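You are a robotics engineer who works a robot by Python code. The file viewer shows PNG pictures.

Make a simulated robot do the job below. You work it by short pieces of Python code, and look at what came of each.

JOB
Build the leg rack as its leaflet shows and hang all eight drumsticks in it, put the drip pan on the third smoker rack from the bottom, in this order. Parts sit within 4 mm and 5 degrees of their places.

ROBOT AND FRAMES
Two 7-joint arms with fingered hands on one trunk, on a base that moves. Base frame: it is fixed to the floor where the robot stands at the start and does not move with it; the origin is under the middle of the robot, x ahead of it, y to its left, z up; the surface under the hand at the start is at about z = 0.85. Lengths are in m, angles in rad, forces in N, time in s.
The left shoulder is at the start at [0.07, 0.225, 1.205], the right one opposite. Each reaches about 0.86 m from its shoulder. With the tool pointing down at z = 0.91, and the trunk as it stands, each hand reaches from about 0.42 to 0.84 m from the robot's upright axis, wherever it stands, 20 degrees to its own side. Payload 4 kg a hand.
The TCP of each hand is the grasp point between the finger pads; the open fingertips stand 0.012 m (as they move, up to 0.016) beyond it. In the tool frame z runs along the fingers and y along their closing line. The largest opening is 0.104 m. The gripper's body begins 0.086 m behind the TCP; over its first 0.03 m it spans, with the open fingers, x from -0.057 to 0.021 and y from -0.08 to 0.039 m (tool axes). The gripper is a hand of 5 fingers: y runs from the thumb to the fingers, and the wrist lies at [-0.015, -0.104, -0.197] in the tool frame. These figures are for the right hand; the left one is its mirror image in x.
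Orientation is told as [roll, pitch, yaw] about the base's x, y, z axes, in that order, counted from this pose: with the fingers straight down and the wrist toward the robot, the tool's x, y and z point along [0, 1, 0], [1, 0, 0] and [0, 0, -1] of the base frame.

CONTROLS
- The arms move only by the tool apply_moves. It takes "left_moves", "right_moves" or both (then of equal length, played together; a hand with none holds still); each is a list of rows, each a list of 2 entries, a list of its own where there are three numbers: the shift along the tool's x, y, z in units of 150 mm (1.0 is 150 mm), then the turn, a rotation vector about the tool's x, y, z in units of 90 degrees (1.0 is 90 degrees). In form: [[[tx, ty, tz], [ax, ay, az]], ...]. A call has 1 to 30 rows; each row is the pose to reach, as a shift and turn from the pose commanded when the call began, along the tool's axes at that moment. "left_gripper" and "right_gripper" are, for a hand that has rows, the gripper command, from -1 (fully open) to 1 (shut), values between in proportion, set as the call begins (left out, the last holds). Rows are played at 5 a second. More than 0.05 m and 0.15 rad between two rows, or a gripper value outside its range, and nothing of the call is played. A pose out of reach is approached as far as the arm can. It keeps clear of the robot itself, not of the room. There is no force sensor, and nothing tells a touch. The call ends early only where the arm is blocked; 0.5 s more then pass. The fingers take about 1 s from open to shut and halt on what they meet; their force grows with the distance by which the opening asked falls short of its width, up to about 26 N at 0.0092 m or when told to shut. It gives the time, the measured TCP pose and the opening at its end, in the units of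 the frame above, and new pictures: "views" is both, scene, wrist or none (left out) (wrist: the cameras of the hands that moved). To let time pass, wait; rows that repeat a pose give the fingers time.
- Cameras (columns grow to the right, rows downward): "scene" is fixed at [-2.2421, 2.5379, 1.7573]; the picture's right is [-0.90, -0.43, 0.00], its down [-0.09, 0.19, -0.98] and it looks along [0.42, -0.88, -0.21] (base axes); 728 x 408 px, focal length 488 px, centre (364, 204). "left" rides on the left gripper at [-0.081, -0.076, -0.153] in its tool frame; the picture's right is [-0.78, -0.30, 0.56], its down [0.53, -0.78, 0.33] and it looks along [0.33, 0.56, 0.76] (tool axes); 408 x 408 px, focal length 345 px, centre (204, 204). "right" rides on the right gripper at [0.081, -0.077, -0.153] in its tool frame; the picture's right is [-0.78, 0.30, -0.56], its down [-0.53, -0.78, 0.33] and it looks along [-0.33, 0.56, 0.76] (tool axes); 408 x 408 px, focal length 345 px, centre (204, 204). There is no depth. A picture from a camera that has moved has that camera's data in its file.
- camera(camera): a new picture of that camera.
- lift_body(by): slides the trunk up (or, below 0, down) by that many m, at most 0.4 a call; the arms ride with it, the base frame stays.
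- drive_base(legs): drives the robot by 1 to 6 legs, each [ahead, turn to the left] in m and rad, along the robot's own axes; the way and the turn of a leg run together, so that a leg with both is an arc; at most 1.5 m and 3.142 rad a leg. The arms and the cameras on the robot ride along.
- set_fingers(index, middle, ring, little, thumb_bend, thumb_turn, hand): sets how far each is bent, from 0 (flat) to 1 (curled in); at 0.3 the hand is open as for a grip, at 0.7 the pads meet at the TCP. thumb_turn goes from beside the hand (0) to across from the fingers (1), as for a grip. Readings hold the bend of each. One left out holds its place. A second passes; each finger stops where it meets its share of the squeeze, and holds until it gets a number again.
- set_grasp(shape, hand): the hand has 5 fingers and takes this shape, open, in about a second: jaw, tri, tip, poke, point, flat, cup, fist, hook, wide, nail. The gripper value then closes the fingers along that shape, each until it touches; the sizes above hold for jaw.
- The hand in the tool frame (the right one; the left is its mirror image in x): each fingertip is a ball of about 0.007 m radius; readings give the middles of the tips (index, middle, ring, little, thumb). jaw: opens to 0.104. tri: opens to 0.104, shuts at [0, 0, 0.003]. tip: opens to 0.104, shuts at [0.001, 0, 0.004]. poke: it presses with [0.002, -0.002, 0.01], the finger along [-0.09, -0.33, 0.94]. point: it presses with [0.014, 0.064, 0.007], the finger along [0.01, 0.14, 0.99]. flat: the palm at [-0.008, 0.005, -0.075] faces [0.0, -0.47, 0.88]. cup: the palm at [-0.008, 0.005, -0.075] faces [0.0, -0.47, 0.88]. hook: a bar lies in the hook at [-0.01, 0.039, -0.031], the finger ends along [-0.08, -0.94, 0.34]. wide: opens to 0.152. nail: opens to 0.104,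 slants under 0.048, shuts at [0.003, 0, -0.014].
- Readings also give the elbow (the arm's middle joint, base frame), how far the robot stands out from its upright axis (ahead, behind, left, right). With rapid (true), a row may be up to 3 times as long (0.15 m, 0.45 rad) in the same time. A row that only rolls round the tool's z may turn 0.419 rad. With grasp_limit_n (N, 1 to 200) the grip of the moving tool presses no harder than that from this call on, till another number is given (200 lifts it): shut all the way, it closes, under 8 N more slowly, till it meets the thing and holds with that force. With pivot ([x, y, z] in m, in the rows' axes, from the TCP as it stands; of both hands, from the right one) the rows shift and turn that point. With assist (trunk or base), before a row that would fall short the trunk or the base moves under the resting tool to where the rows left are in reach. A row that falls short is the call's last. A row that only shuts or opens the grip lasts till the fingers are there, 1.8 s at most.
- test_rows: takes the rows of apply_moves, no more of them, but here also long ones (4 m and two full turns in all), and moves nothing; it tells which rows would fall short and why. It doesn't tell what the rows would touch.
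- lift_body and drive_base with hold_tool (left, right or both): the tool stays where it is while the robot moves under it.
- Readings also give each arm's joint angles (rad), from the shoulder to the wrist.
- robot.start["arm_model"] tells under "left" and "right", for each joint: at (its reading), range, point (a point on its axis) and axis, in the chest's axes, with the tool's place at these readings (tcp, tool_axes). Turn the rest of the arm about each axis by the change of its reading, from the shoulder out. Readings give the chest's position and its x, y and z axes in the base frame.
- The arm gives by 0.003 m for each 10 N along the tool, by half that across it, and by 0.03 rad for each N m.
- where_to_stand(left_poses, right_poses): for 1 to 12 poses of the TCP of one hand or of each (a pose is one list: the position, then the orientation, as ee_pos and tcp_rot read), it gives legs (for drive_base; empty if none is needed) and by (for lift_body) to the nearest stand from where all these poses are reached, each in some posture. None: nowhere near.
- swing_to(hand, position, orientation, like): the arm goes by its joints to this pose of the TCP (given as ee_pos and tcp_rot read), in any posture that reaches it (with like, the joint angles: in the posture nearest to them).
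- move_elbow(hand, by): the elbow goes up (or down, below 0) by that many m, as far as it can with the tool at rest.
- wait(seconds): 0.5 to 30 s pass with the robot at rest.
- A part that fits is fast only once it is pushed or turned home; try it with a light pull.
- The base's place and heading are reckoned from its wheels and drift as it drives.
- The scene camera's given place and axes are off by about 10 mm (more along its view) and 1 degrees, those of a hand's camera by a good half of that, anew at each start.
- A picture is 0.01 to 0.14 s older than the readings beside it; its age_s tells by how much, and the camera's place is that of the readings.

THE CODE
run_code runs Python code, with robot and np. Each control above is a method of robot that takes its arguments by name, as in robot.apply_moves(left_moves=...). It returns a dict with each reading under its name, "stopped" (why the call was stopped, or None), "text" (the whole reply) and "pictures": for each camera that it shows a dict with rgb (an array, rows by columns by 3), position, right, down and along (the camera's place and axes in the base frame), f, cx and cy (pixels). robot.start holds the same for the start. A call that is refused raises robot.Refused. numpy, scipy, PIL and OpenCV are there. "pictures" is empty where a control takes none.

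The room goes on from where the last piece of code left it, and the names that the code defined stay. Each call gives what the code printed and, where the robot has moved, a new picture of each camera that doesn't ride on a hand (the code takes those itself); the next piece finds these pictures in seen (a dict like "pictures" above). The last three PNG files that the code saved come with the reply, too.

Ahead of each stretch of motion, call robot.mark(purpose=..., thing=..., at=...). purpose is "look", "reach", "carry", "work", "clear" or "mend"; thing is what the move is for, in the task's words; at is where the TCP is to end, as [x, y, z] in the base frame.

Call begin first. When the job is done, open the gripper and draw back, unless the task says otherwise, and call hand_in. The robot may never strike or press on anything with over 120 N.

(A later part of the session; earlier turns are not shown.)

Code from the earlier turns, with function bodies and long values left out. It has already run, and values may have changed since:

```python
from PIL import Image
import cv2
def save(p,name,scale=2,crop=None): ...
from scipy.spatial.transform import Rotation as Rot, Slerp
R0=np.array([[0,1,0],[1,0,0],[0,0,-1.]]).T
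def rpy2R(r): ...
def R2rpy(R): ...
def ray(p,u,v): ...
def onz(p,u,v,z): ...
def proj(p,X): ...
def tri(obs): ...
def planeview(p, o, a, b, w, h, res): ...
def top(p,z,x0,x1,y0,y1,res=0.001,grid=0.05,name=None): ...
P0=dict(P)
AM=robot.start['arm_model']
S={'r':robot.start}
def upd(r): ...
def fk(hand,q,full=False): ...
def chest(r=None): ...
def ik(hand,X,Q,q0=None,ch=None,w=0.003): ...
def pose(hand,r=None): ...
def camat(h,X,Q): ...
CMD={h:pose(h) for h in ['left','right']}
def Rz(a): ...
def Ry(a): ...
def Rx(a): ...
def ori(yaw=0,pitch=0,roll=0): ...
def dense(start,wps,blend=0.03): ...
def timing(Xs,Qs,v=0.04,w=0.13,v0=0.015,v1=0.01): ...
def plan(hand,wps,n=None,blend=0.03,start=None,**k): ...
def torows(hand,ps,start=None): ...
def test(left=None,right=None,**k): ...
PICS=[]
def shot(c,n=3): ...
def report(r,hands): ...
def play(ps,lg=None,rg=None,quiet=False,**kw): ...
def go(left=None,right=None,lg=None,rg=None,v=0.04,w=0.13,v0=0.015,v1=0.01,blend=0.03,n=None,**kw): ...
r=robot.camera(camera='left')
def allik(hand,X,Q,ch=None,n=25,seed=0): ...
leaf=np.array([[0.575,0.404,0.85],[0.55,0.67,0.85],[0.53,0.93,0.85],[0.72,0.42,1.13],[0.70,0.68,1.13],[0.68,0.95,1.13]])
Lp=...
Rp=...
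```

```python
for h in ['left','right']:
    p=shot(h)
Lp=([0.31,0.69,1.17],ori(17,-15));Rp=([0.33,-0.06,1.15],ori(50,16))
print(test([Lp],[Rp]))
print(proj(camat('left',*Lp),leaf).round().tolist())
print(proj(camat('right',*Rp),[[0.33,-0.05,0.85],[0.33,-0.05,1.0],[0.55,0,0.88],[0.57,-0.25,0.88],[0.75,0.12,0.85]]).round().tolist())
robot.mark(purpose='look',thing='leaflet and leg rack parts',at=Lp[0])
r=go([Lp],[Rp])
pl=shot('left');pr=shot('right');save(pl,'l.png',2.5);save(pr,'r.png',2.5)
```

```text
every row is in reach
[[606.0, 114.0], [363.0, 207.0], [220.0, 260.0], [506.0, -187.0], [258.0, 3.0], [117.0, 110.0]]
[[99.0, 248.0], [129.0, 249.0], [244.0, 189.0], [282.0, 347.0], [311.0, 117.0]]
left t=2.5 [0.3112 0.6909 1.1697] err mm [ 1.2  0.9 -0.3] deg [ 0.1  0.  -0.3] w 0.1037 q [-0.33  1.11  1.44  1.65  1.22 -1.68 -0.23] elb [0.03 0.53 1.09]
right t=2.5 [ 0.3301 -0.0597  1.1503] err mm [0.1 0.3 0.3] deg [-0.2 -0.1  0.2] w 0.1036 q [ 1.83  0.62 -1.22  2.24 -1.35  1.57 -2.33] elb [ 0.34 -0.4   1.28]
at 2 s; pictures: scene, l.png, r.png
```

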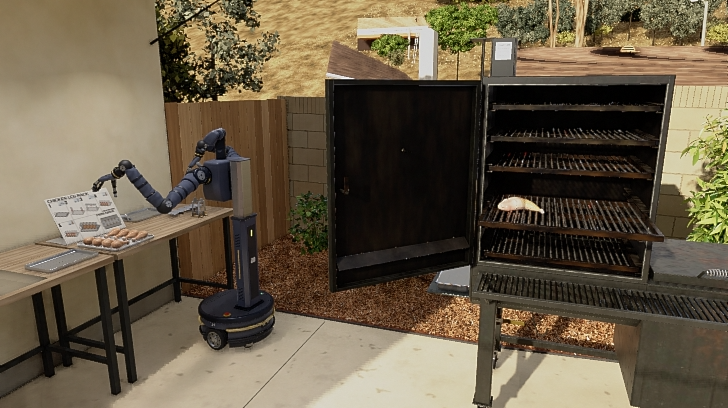

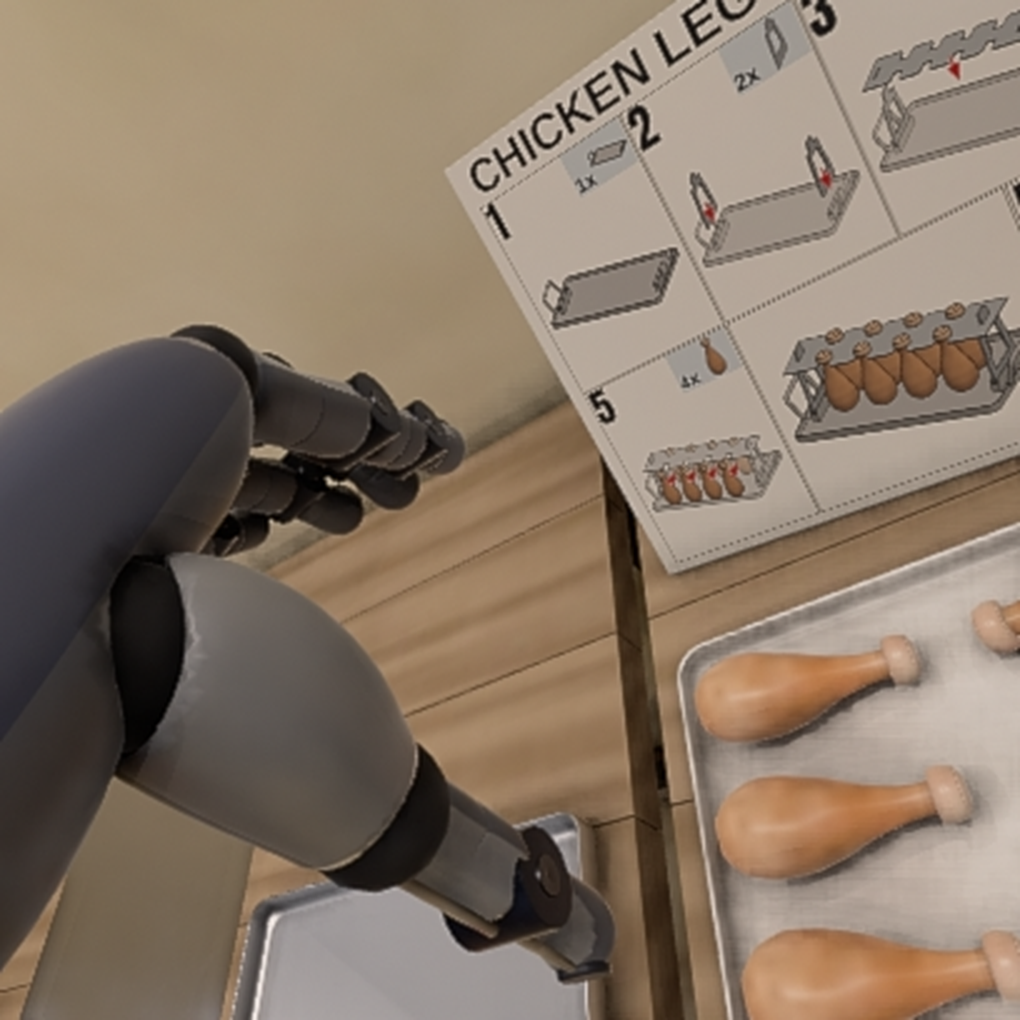

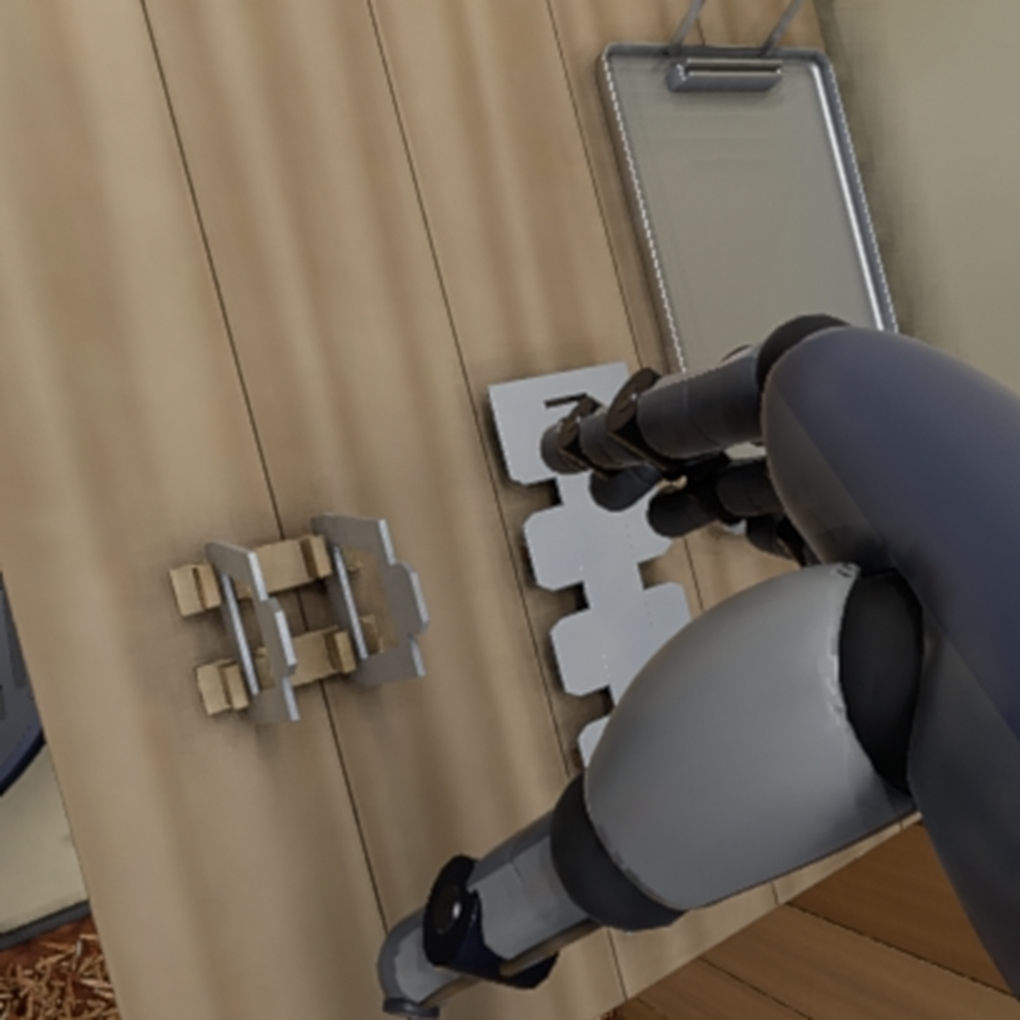

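```python
save(pl,'a.png',6,(190,0,408,230));save(pr,'b.png',10,(60,190,185,305));save(P0['left'],'c.png',6,(90,0,320,230))
```

```text
at 2 s; pictures: a.png, b.png, c.png
```

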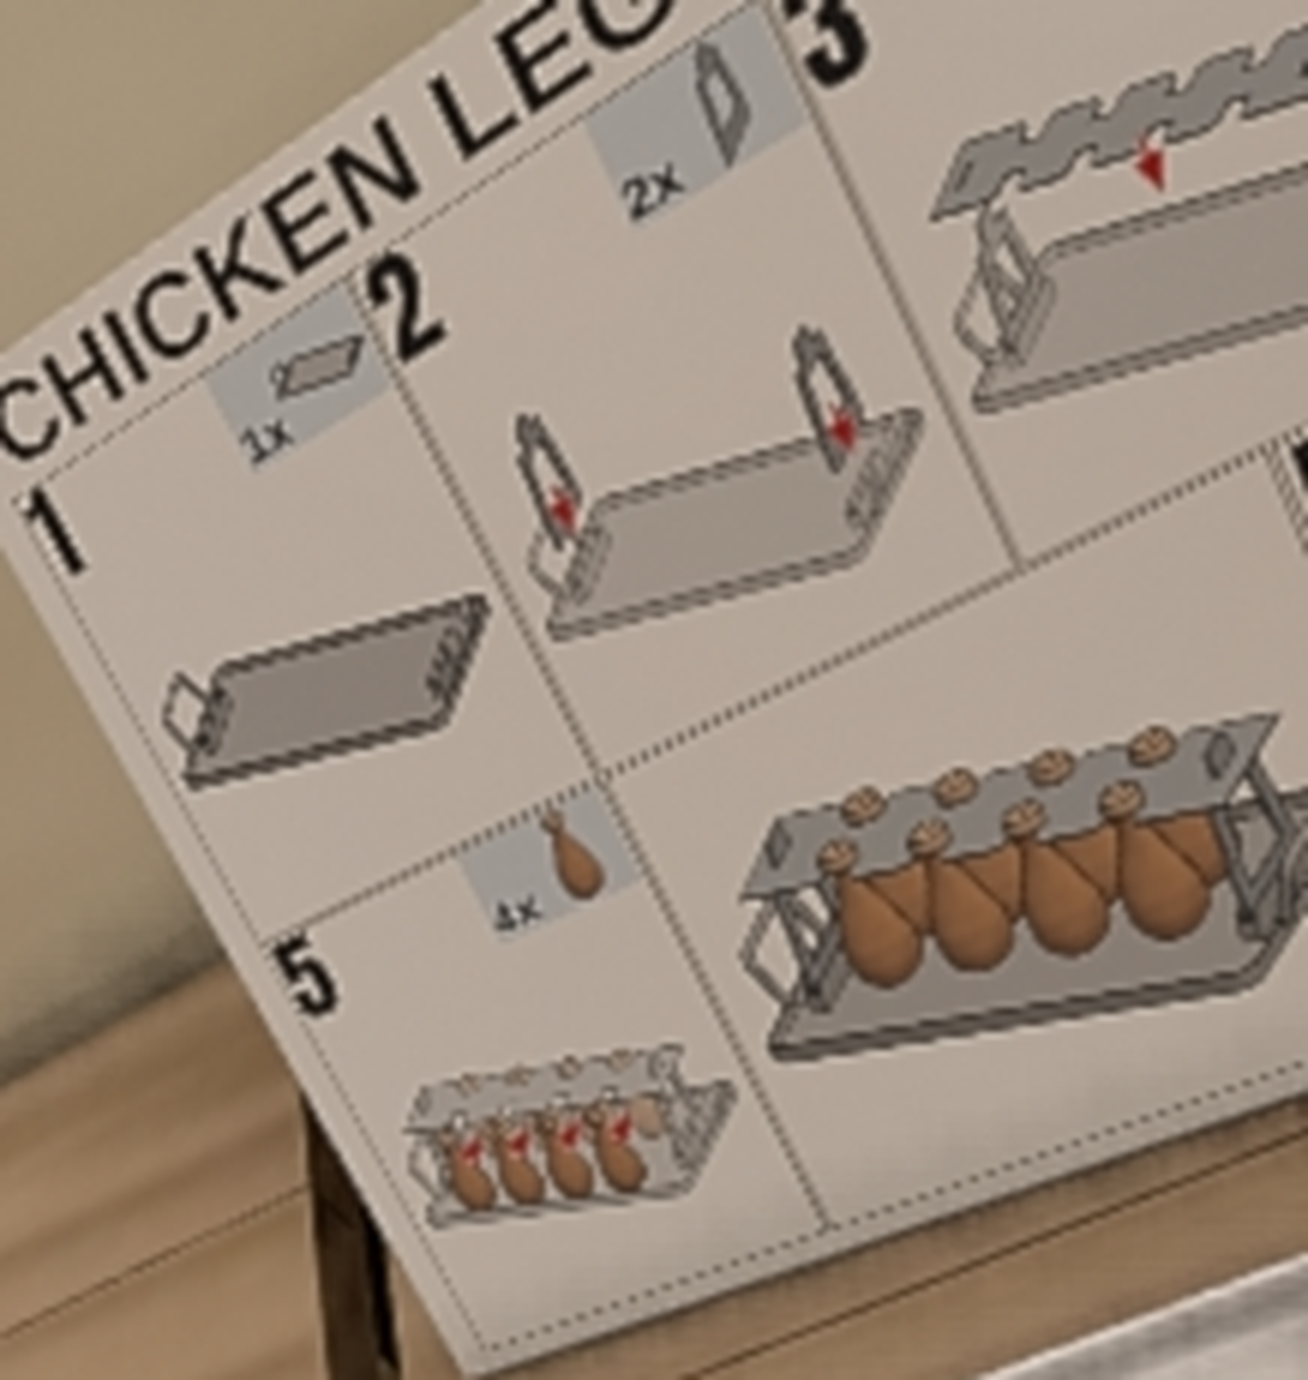

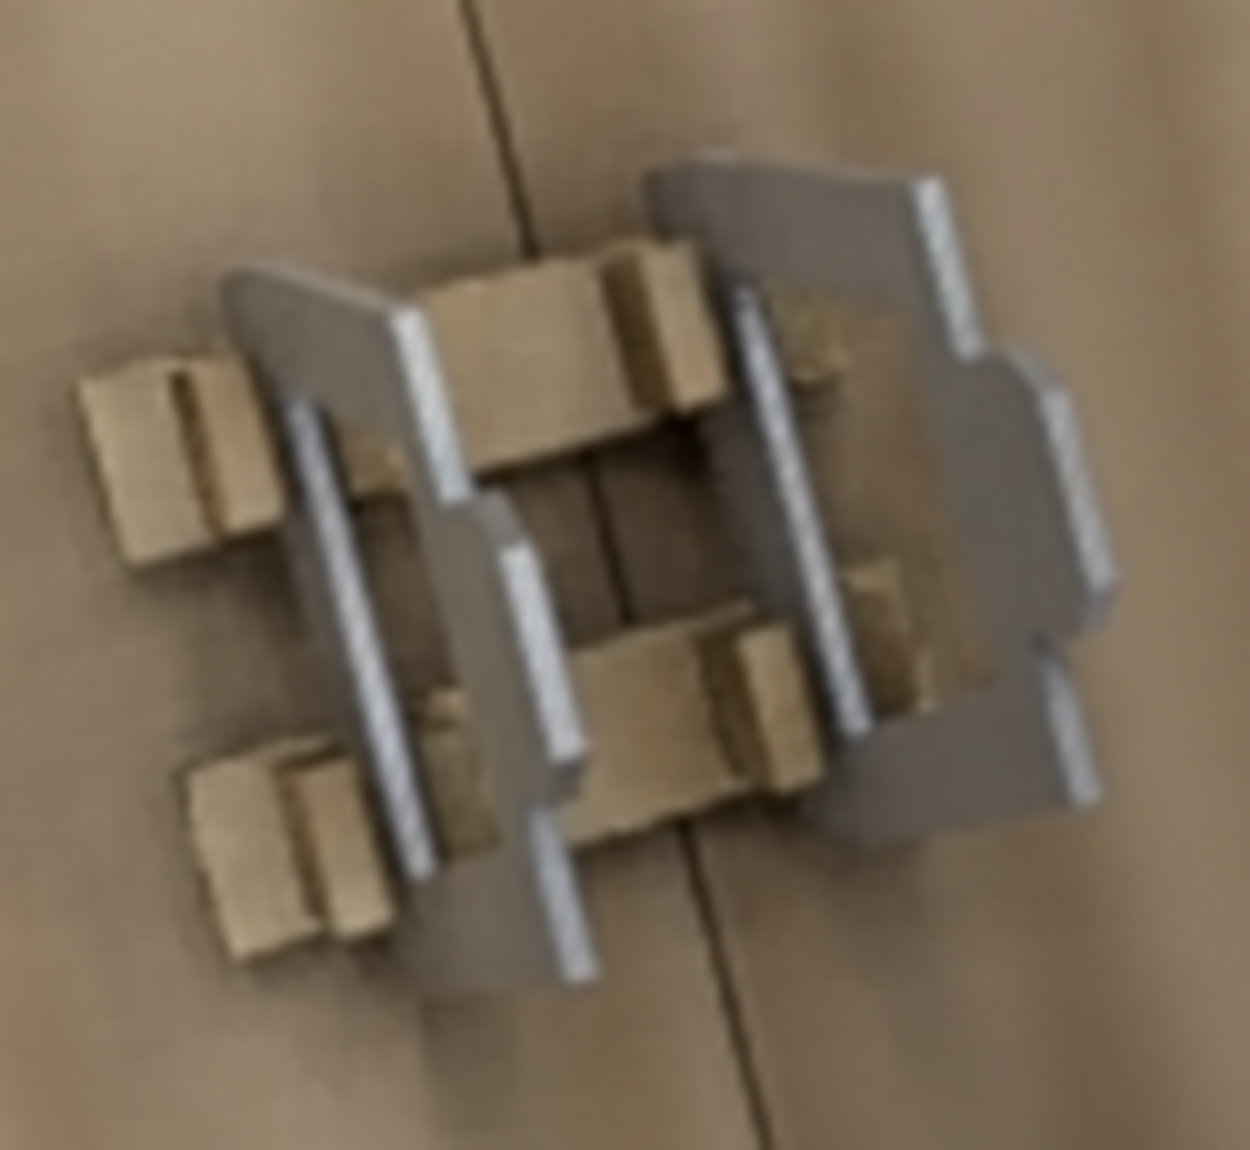

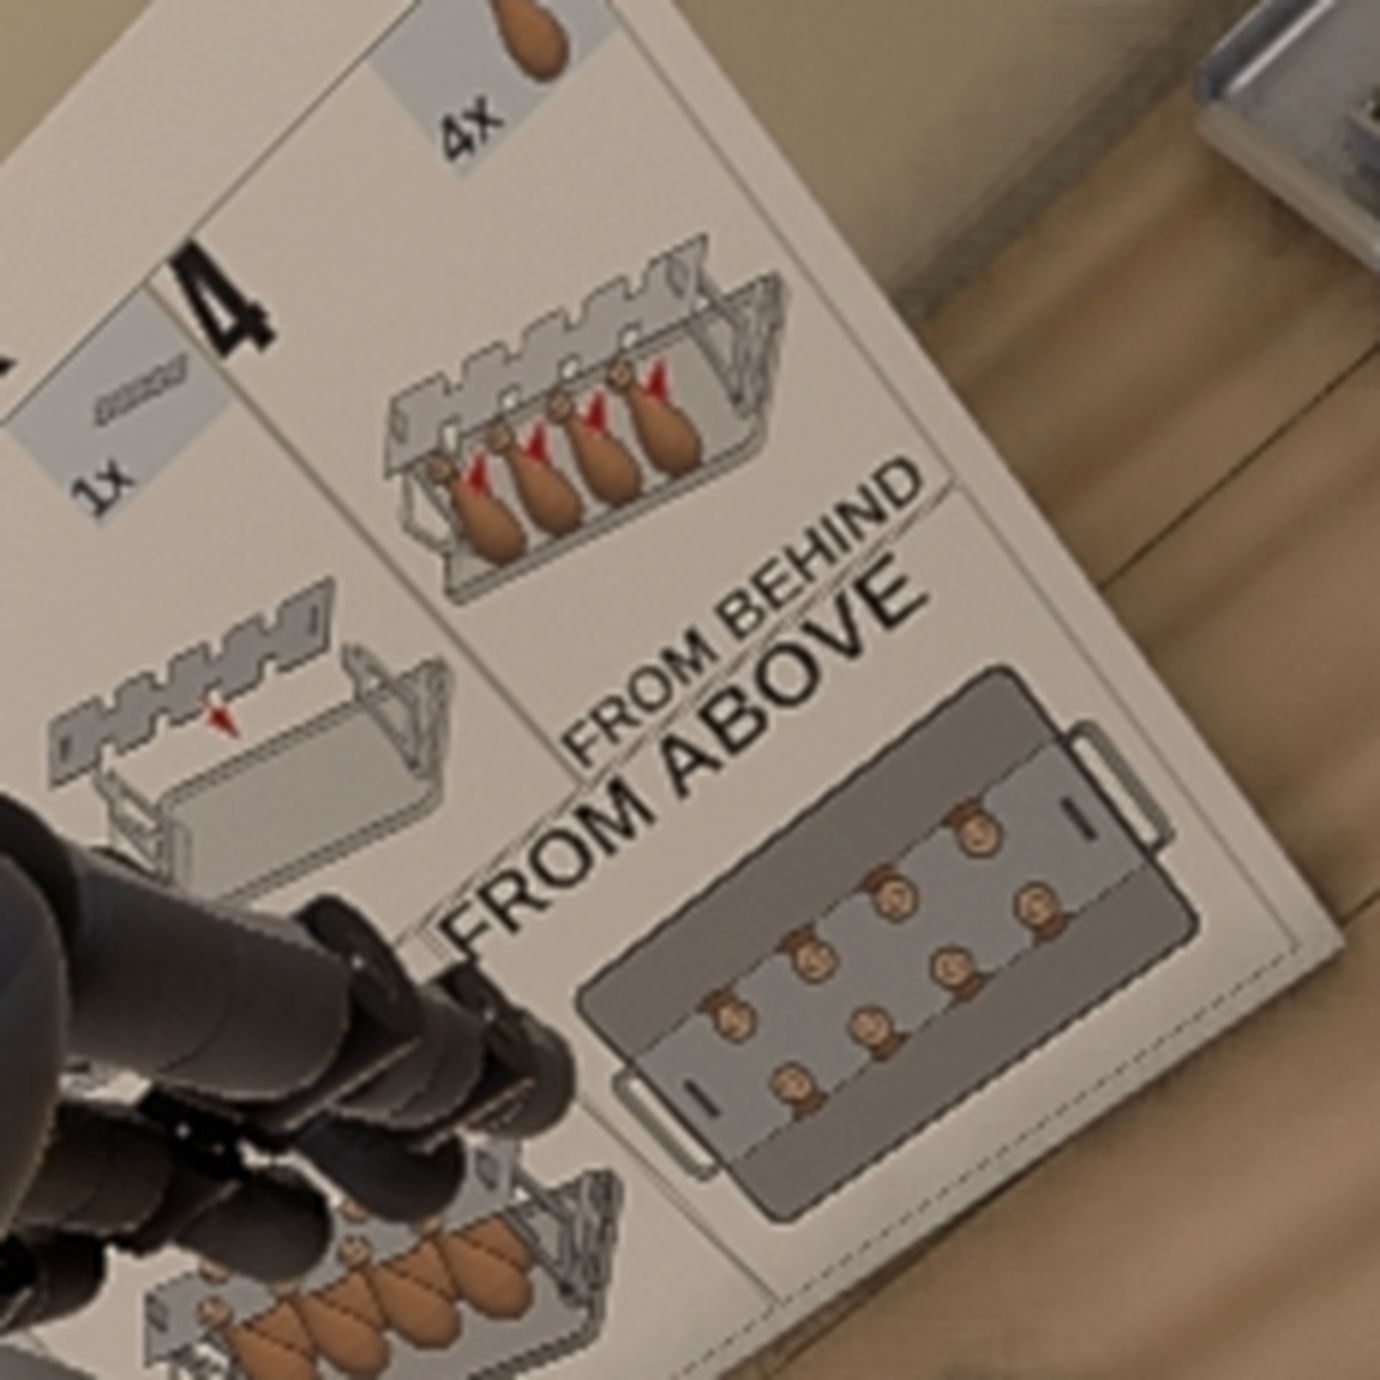

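```python
from PIL import ImageDraw
def zoom(p,box,s=None,pts=None,lines=None,name=None,gamma=1.0,grid=True):
    x0,y0,x1,y1=box;s=s or int(1100/max(x1-x0,y1-y0))
    rgb=p['rgb'] if gamma==1 else (255*(p['rgb']/255.)**gamma).astype(np.uint8)
    im=Image.fromarray(rgb).crop(box).resize(((x1-x0)*s,(y1-y0)*s),Image.BICUBIC);d=ImageDraw.Draw(im,'RGBA')
    st=10 if s>=5 else 20
    if grid:
        for x in range((x0//st+1)*st,x1,st): d.line([((x-x0)*s,0),((x-x0)*s,im.height)],fill=(0,255,255,45));d.text(((x-x0)*s+2,0),str(x),fill=(255,255,0))
        for y in range((y0//st+1)*st,y1,st): d.line([(0,(y-y0)*s),(im.width,(y-y0)*s)],fill=(0,255,255,45));d.text((0,(y-y0)*s+1),str(y),fill=(255,255,0))
    f=lambda q:((q[0]-x0)*s,(q[1]-y0)*s)
    if pts is not None:
        for q in proj(p,np.array(pts).reshape(-1,3)):
            a,b=f(q);d.ellipse([a-2,b-2,a+2,b+2],fill=(255,0,0))
    if lines is not None:
        for L in lines:
            d.line([f(q) for q in proj(p,np.array(L))],fill=(255,0,0,200),width=1)
    if name: im.save(name)
    return im
def sheet(ims,name,cols=2):
    w=max(i.width for i in ims);h=max(i.height for i in ims);rows=(len(ims)+cols-1)//cols
    o=Image.new('RGB',(w*cols,h*rows))
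    for k,i in enumerate(ims):o.paste(i,((k%cols)*w,(k//cols)*h))
    o.save(name)
print([(p['id'],p['cam']) for p in PICS])
zoom(PICS[1],(70,205,260,345),7,name='a.png');zoom(PICS[3],(185,135,295,315),7,name='b.png')
sheet([zoom(PICS[1],(0,5,90,140),7),zoom(PICS[3],(230,0,345,70),7),zoom(PICS[0],(280,0,408,95),7),zoom(PICS[1],(160,115,260,235),7)],'c.png')
```

```text
[(0, 'left'), (1, 'right'), (2, 'left'), (3, 'right')]
at 2 s; pictures: a.png, b.png, c.png
```

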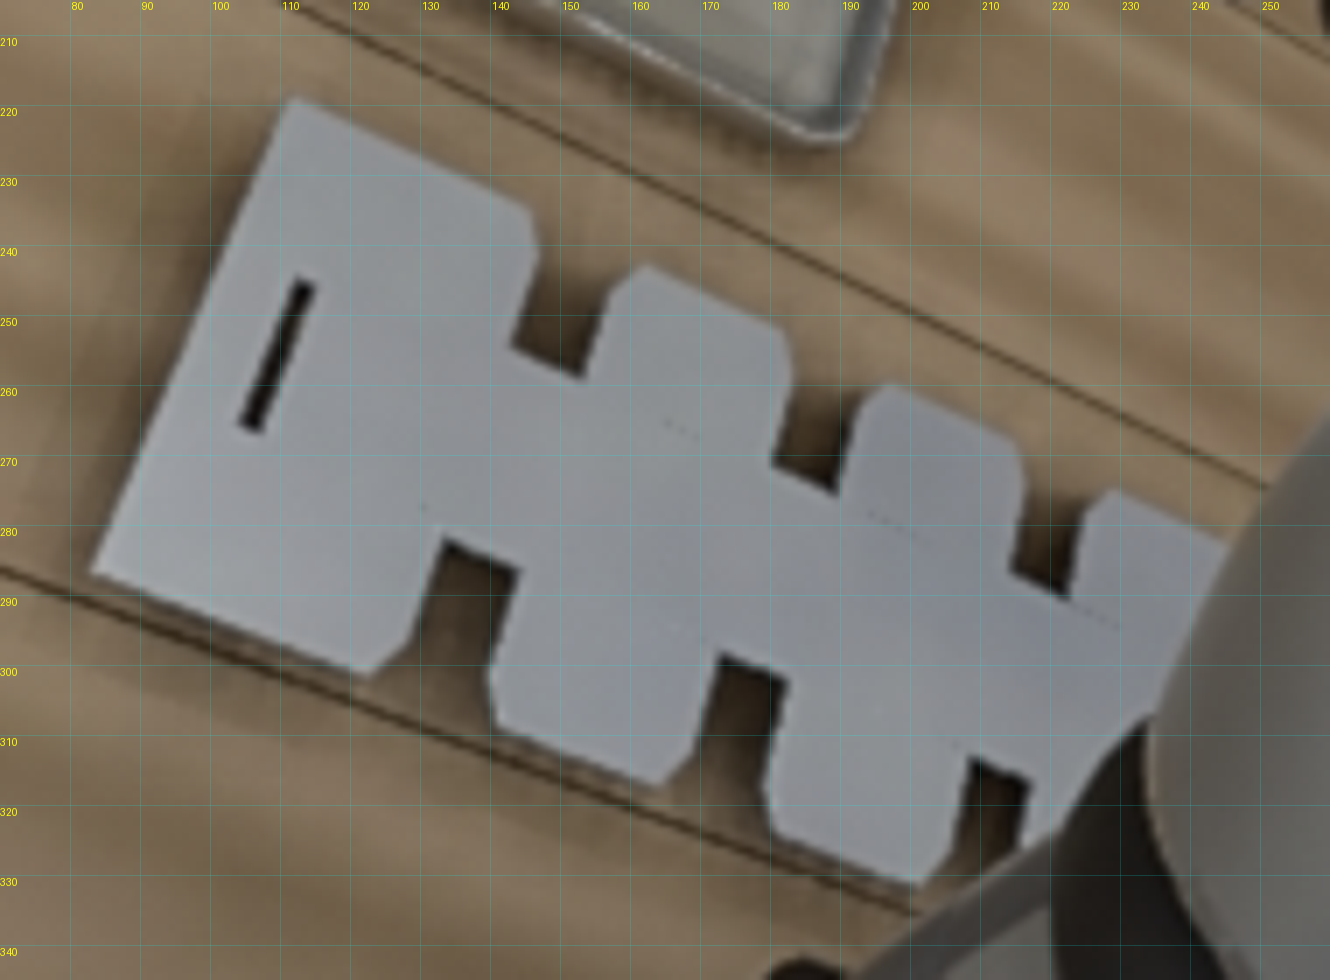

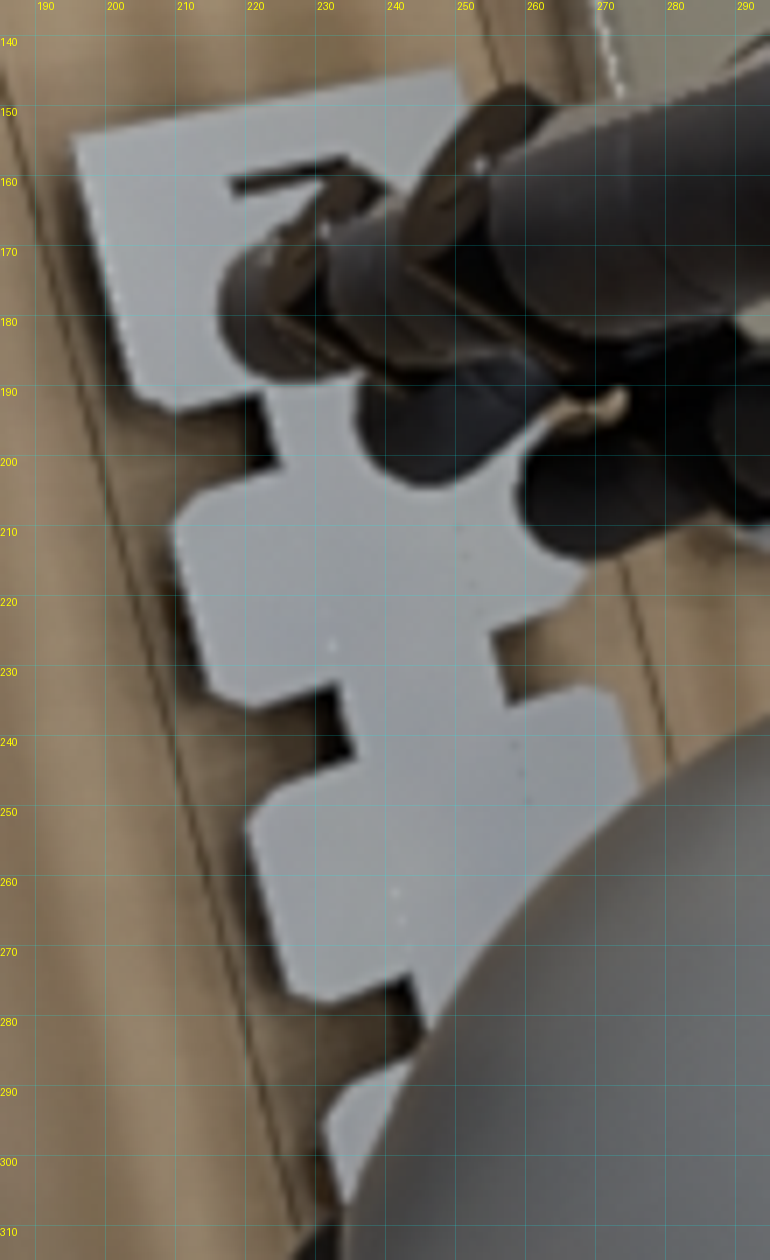

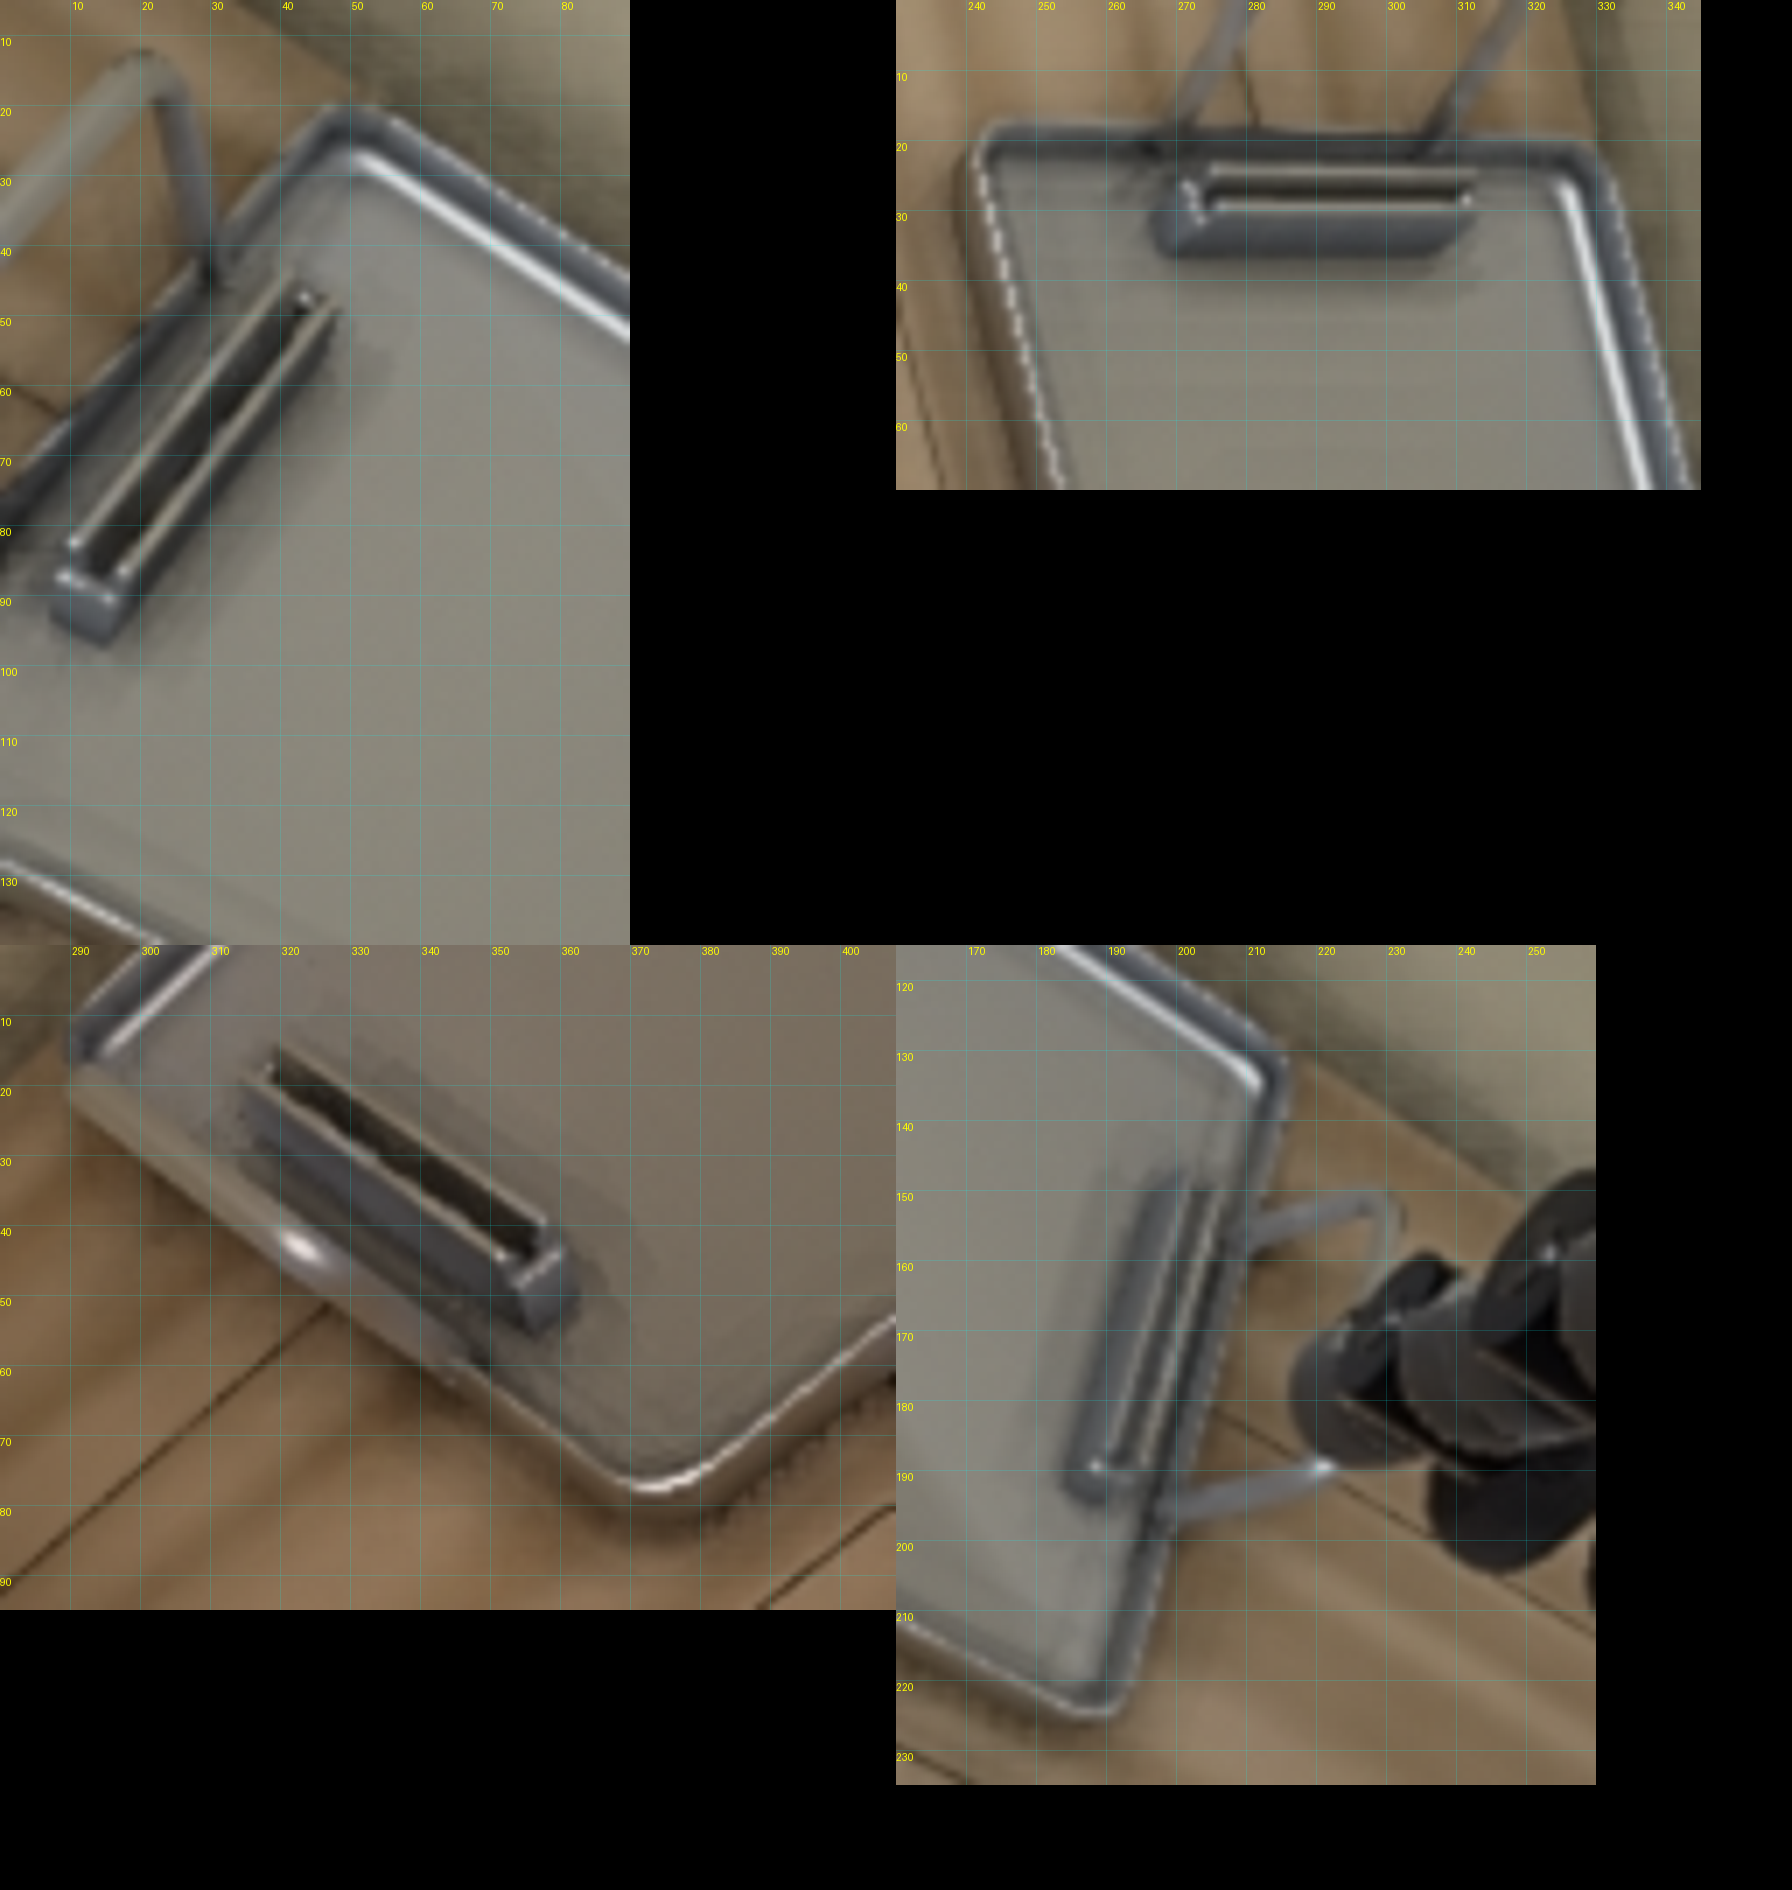

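```python
OBS={}
def ob(name,*a):
    OBS[name]=[(a[i],a[i+1],a[i+2]) for i in range(0,len(a),3)]
def T(name):
    X,e=tri([(PICS[i],u,v) for i,u,v in OBS[name]]);print(name,X,[x.tolist() for x in e]);return X
ob('pl_NL',1,82.5,286.9,3,194.9,154.3)
ob('pl_FL',1,111.4,218.3,3,250.0,144.3)
ob('pl_n1a',1,133.3,281.6,3,222.3,191.0)
ob('pl_n1b',1,144.3,286.1,3,225.3,201.8)
ob('pl_n2a',1,172.6,298.0,3,233.2,232.5)
ob('pl_n2b',1,182.8,302.0,3,236.0,243.3)
ob('pl_n3a',1,208.4,312.9,3,243.7,273.8)
ob('pl_f2a',1,180.0,271.3,3,254.9,225.3)
ob('pl_f2b',1,189.4,275.8,3,257.4,235.9)
ob('sockL_near',1,12.5,87,3,272.8,27.6,0,355.5,44.5)
ob('sockL_far',1,44,46.8,3,311.8,26.6,0,317.5,16.5)
ob('hL_base_far',1,30.3,44,3,305.5,21)
for k in OBS:T(k)
top(PICS[3],0.85,0.15,0.95,-0.4,0.4,res=0.0008,name='a.png')
top(PICS[2],0.875,0.15,0.65,0.5,1.0,res=0.0005,name='b.png')
top(PICS[0],0.875,0.15,0.65,0.4,0.9,res=0.0005,name='c.png')
```

```text
pl_NL [0.4733 0.0573 0.8842] [[-0.8, 0.4], [0.7, 0.4]]
pl_FL [0.5725 0.0673 0.8838] [[-0.9, 0.4], [0.8, 0.3]]
pl_n1a [0.5098 0.0003 0.8823] [[-0.9, 0.5], [0.8, 0.4]]
pl_n1b [ 0.5112 -0.0162  0.8836] [[-0.9, 0.5], [0.9, 0.4]]
pl_n2a [ 0.5161 -0.0626  0.8831] [[-0.7, 0.4], [0.7, 0.3]]
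pl_n2b [ 0.5174 -0.0791  0.8843] [[-0.8, 0.5], [0.9, 0.4]]
pl_n3a [ 0.522  -0.1254  0.8841] [[-0.7, 0.4], [0.8, 0.3]]
pl_f2a [ 0.5563 -0.0583  0.8838] [[-0.7, 0.4], [0.8, 0.3]]
pl_f2b [ 0.5574 -0.0749  0.8844] [[-0.8, 0.4], [0.9, 0.4]]
sockL_near [0.6755 0.2742 0.8682] [[-2.4, -2.7], [1.3, 1.3], [2.4, 1.0]]
sockL_far [0.7661 0.2831 0.8724] [[-2.7, -3.1], [0.8, 1.7], [2.0, 0.3]]
hL_base_far [0.7466 0.2911 0.8779] [[-0.9, 0.3], [0.7, 0.3]]
at 2 s; pictures: a.png, b.png, c.png
```

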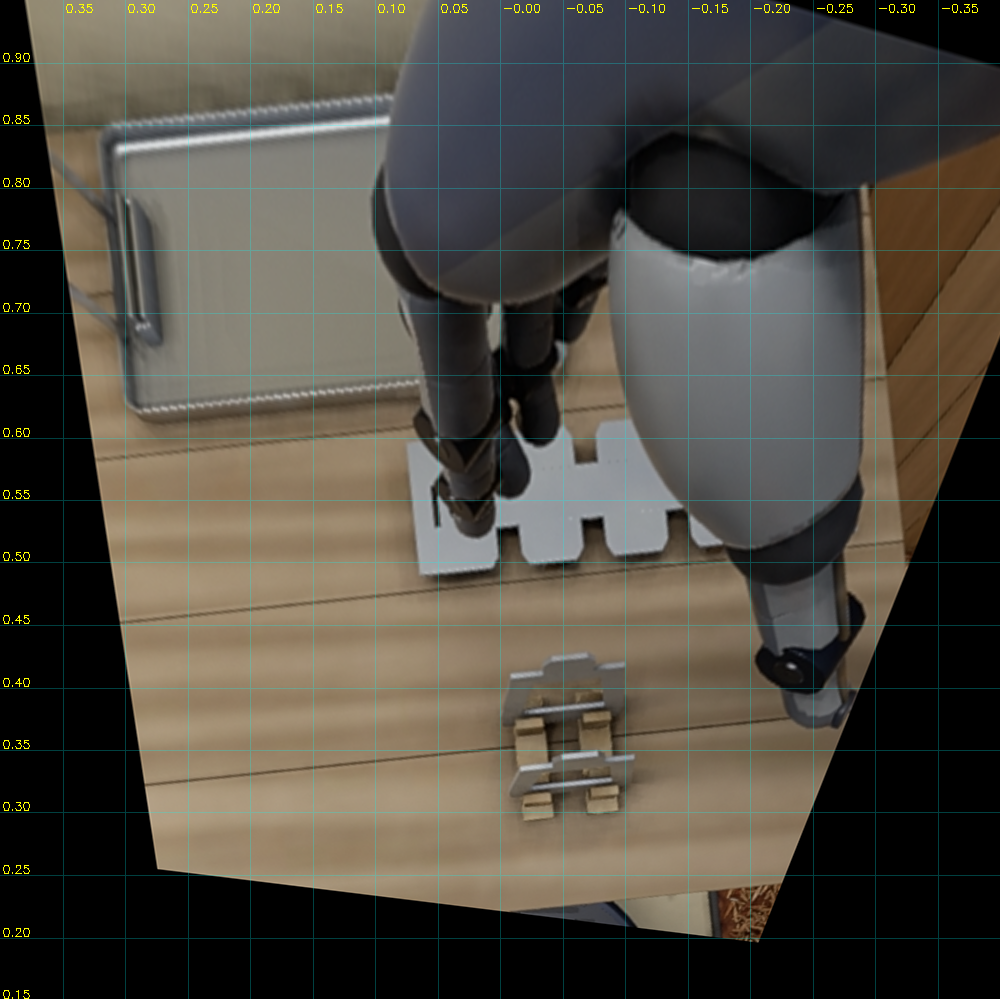

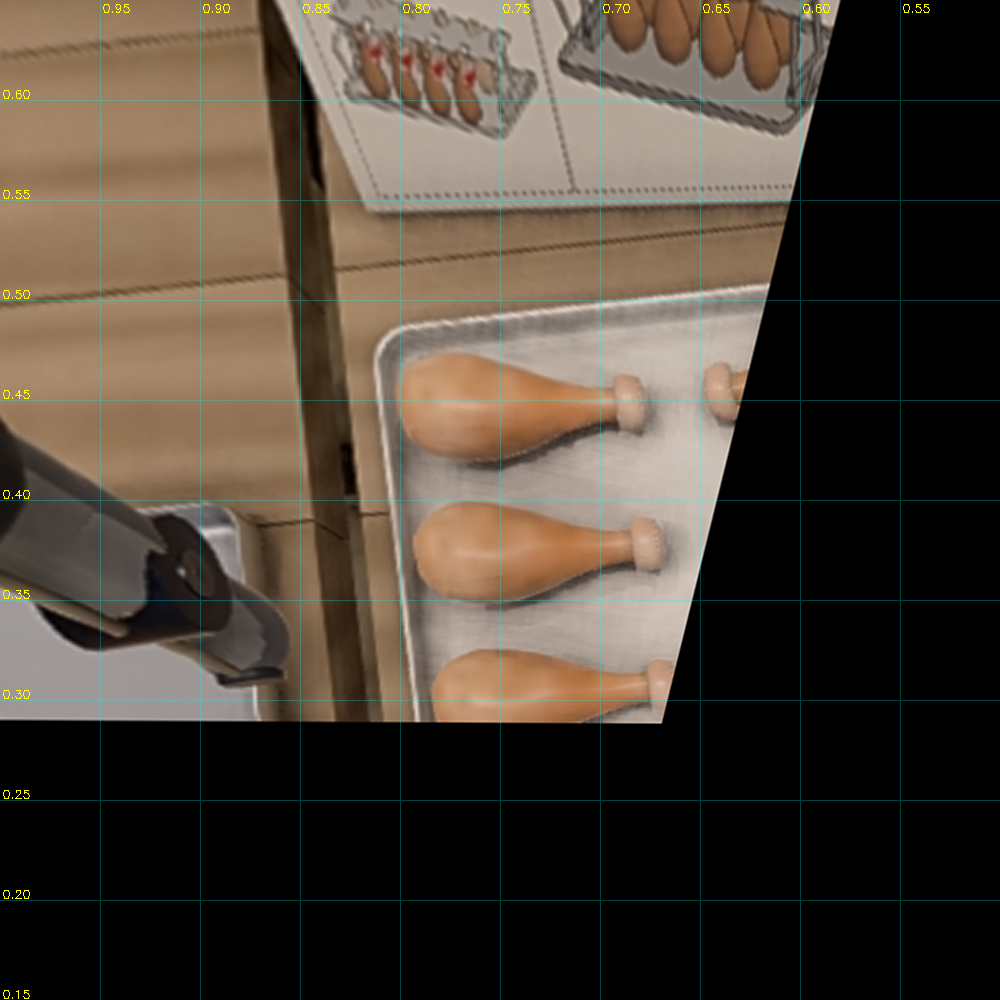

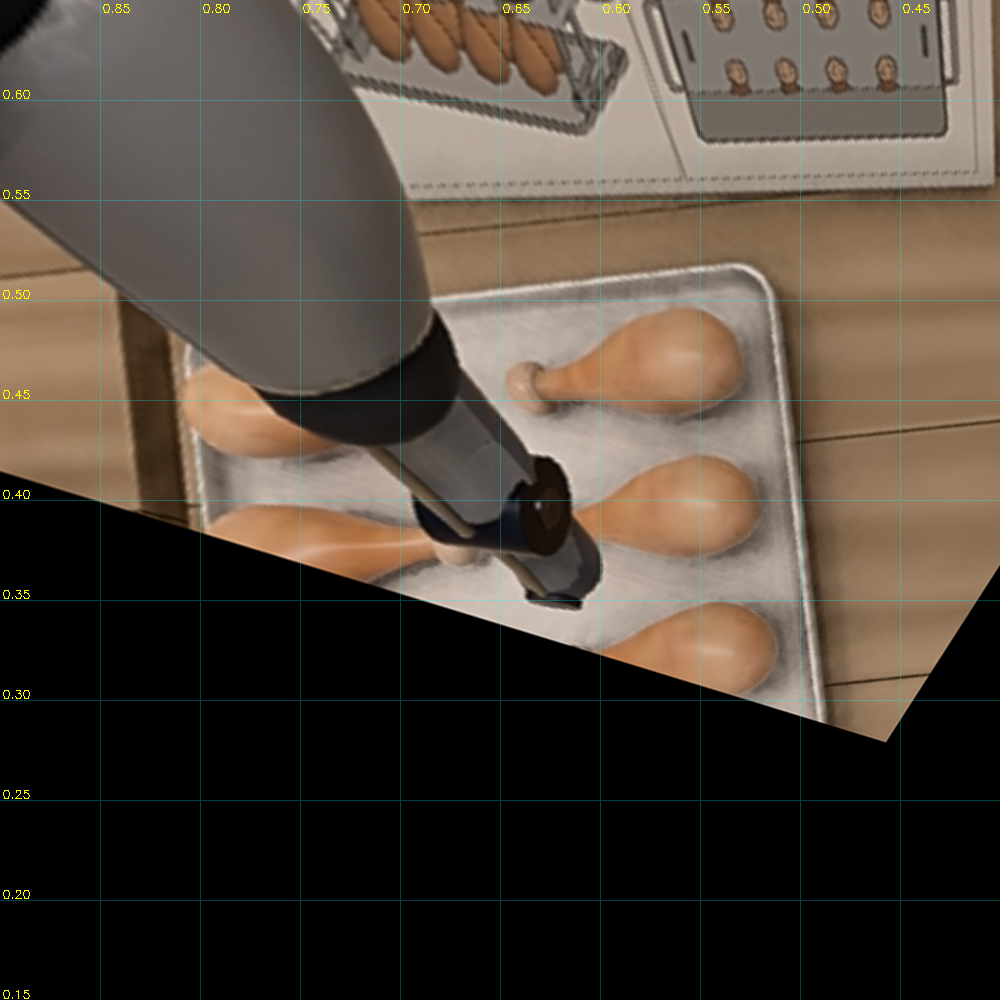

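```python
th=np.radians(5.8);ex=np.array([np.cos(th),np.sin(th),0]);ey=np.array([-np.sin(th),np.cos(th),0]);ez=np.array([0,0,1.])
p=PICS[3]
def z2(u,v): return (60+u/10,190+v/10)
# holder feet on table
for nm,uv,z in [('foot1 a',(80,380),0.856),('foot1 b',(135,568),0.856),('foot2 a',(187,772),0.856),('foot2 b',(240,958),0.856),('foot1 far',(840,375),0.856),('foot2 far',(925,705),0.856)]:
    print(nm,onz(p,*z2(*uv),z))
# tops of the uprights at assumed heights
for z in (0.96,0.98,1.0,1.02):
    a=[onz(p,*z2(*uv),z) for uv in [(405,312),(580,980),(925,178),(1086,803)]]
    print(z,a[0],a[1],a[2],a[3],'w',np.linalg.norm(a[0]-a[1]).round(4),np.linalg.norm(a[2]-a[3]).round(4),'sep',((a[2]-a[0])@ex).round(4))
for z in (0.87,0.88,0.89):
    a=[onz(p,*z2(*uv),z) for uv in [(300,402),(422,876),(745,292),(858,732)]]
    print('window',z,a[0],a[1],a[2],a[3],'w',np.linalg.norm(a[0]-a[1]).round(4),'sep',((a[2]-a[0])@ex).round(4))
# leaflet top view by homography on the drawn plate outline
src=np.float32([[628,1066],[1068,742],[1155,858],[718,1163]])/6+np.float32([90,0])
dst=np.float32([[0,0],[0.3266,0],[0.3266,0.1],[0,0.1]])*3000+np.float32([130,260])
H=cv2.getPerspectiveTransform(src-0.5,dst)
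im=cv2.warpPerspective(PICS[0]['rgb'],H,(1250,820),flags=cv2.INTER_CUBIC)
for k in range(-10,11,1):
    cv2.line(im,(0,int(410+k*30)),(1250,int(410+k*30)),(0,255,255),1) if k in(-3,0,3) else None
Image.fromarray(im).save('a.png')
top(PICS[2],0.872,0.34,0.48,0.62,0.82,res=0.00015,grid=0.01,name='b.png')
```

```text
foot1 a [ 0.2936 -0.0186  0.856 ]
foot1 b [ 0.2967 -0.0429  0.856 ]
foot2 a [ 0.2992 -0.0692  0.856 ]
foot2 b [ 0.3022 -0.0934  0.856 ]
foot1 far [ 0.3906 -0.0335  0.856 ]
foot2 far [ 0.3953 -0.0804  0.856 ]
0.96 [ 0.3144 -0.0193  0.96  ] [ 0.3216 -0.089   0.96  ] [ 0.371  -0.0131  0.96  ] [ 0.3781 -0.0832  0.96  ] w 0.0701 0.0705 sep 0.057
0.98 [ 0.3106 -0.0199  0.98  ] [ 0.3174 -0.0857  0.98  ] [ 0.3641 -0.014   0.98  ] [ 0.3708 -0.0803  0.98  ] w 0.0662 0.0666 sep 0.0538
1.0 [ 0.3068 -0.0205  1.    ] [ 0.3132 -0.0824  1.    ] [ 0.3572 -0.015   1.    ] [ 0.3635 -0.0773  1.    ] w 0.0623 0.0626 sep 0.0506
1.02 [ 0.303  -0.0211  1.02  ] [ 0.309  -0.0792  1.02  ] [ 0.3502 -0.0159  1.02  ] [ 0.3561 -0.0743  1.02  ] w 0.0584 0.0587 sep 0.0475
window 0.87 [ 0.3171 -0.0257  0.87  ] [ 0.3231 -0.0866  0.87  ] [ 0.3751 -0.0205  0.87  ] [ 0.3811 -0.0805  0.87  ] w 0.0611 sep 0.0582
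window 0.88 [ 0.3155 -0.0258  0.88  ] [ 0.3214 -0.0853  0.88  ] [ 0.3723 -0.0207  0.88  ] [ 0.3781 -0.0794  0.88  ] w 0.0598 sep 0.0569
window 0.89 [ 0.314  -0.0259  0.89  ] [ 0.3197 -0.0841  0.89  ] [ 0.3694 -0.0209  0.89  ] [ 0.3751 -0.0783  0.89  ] w 0.0584 sep 0.0556
at 2 s; pictures: a.png, b.png
```

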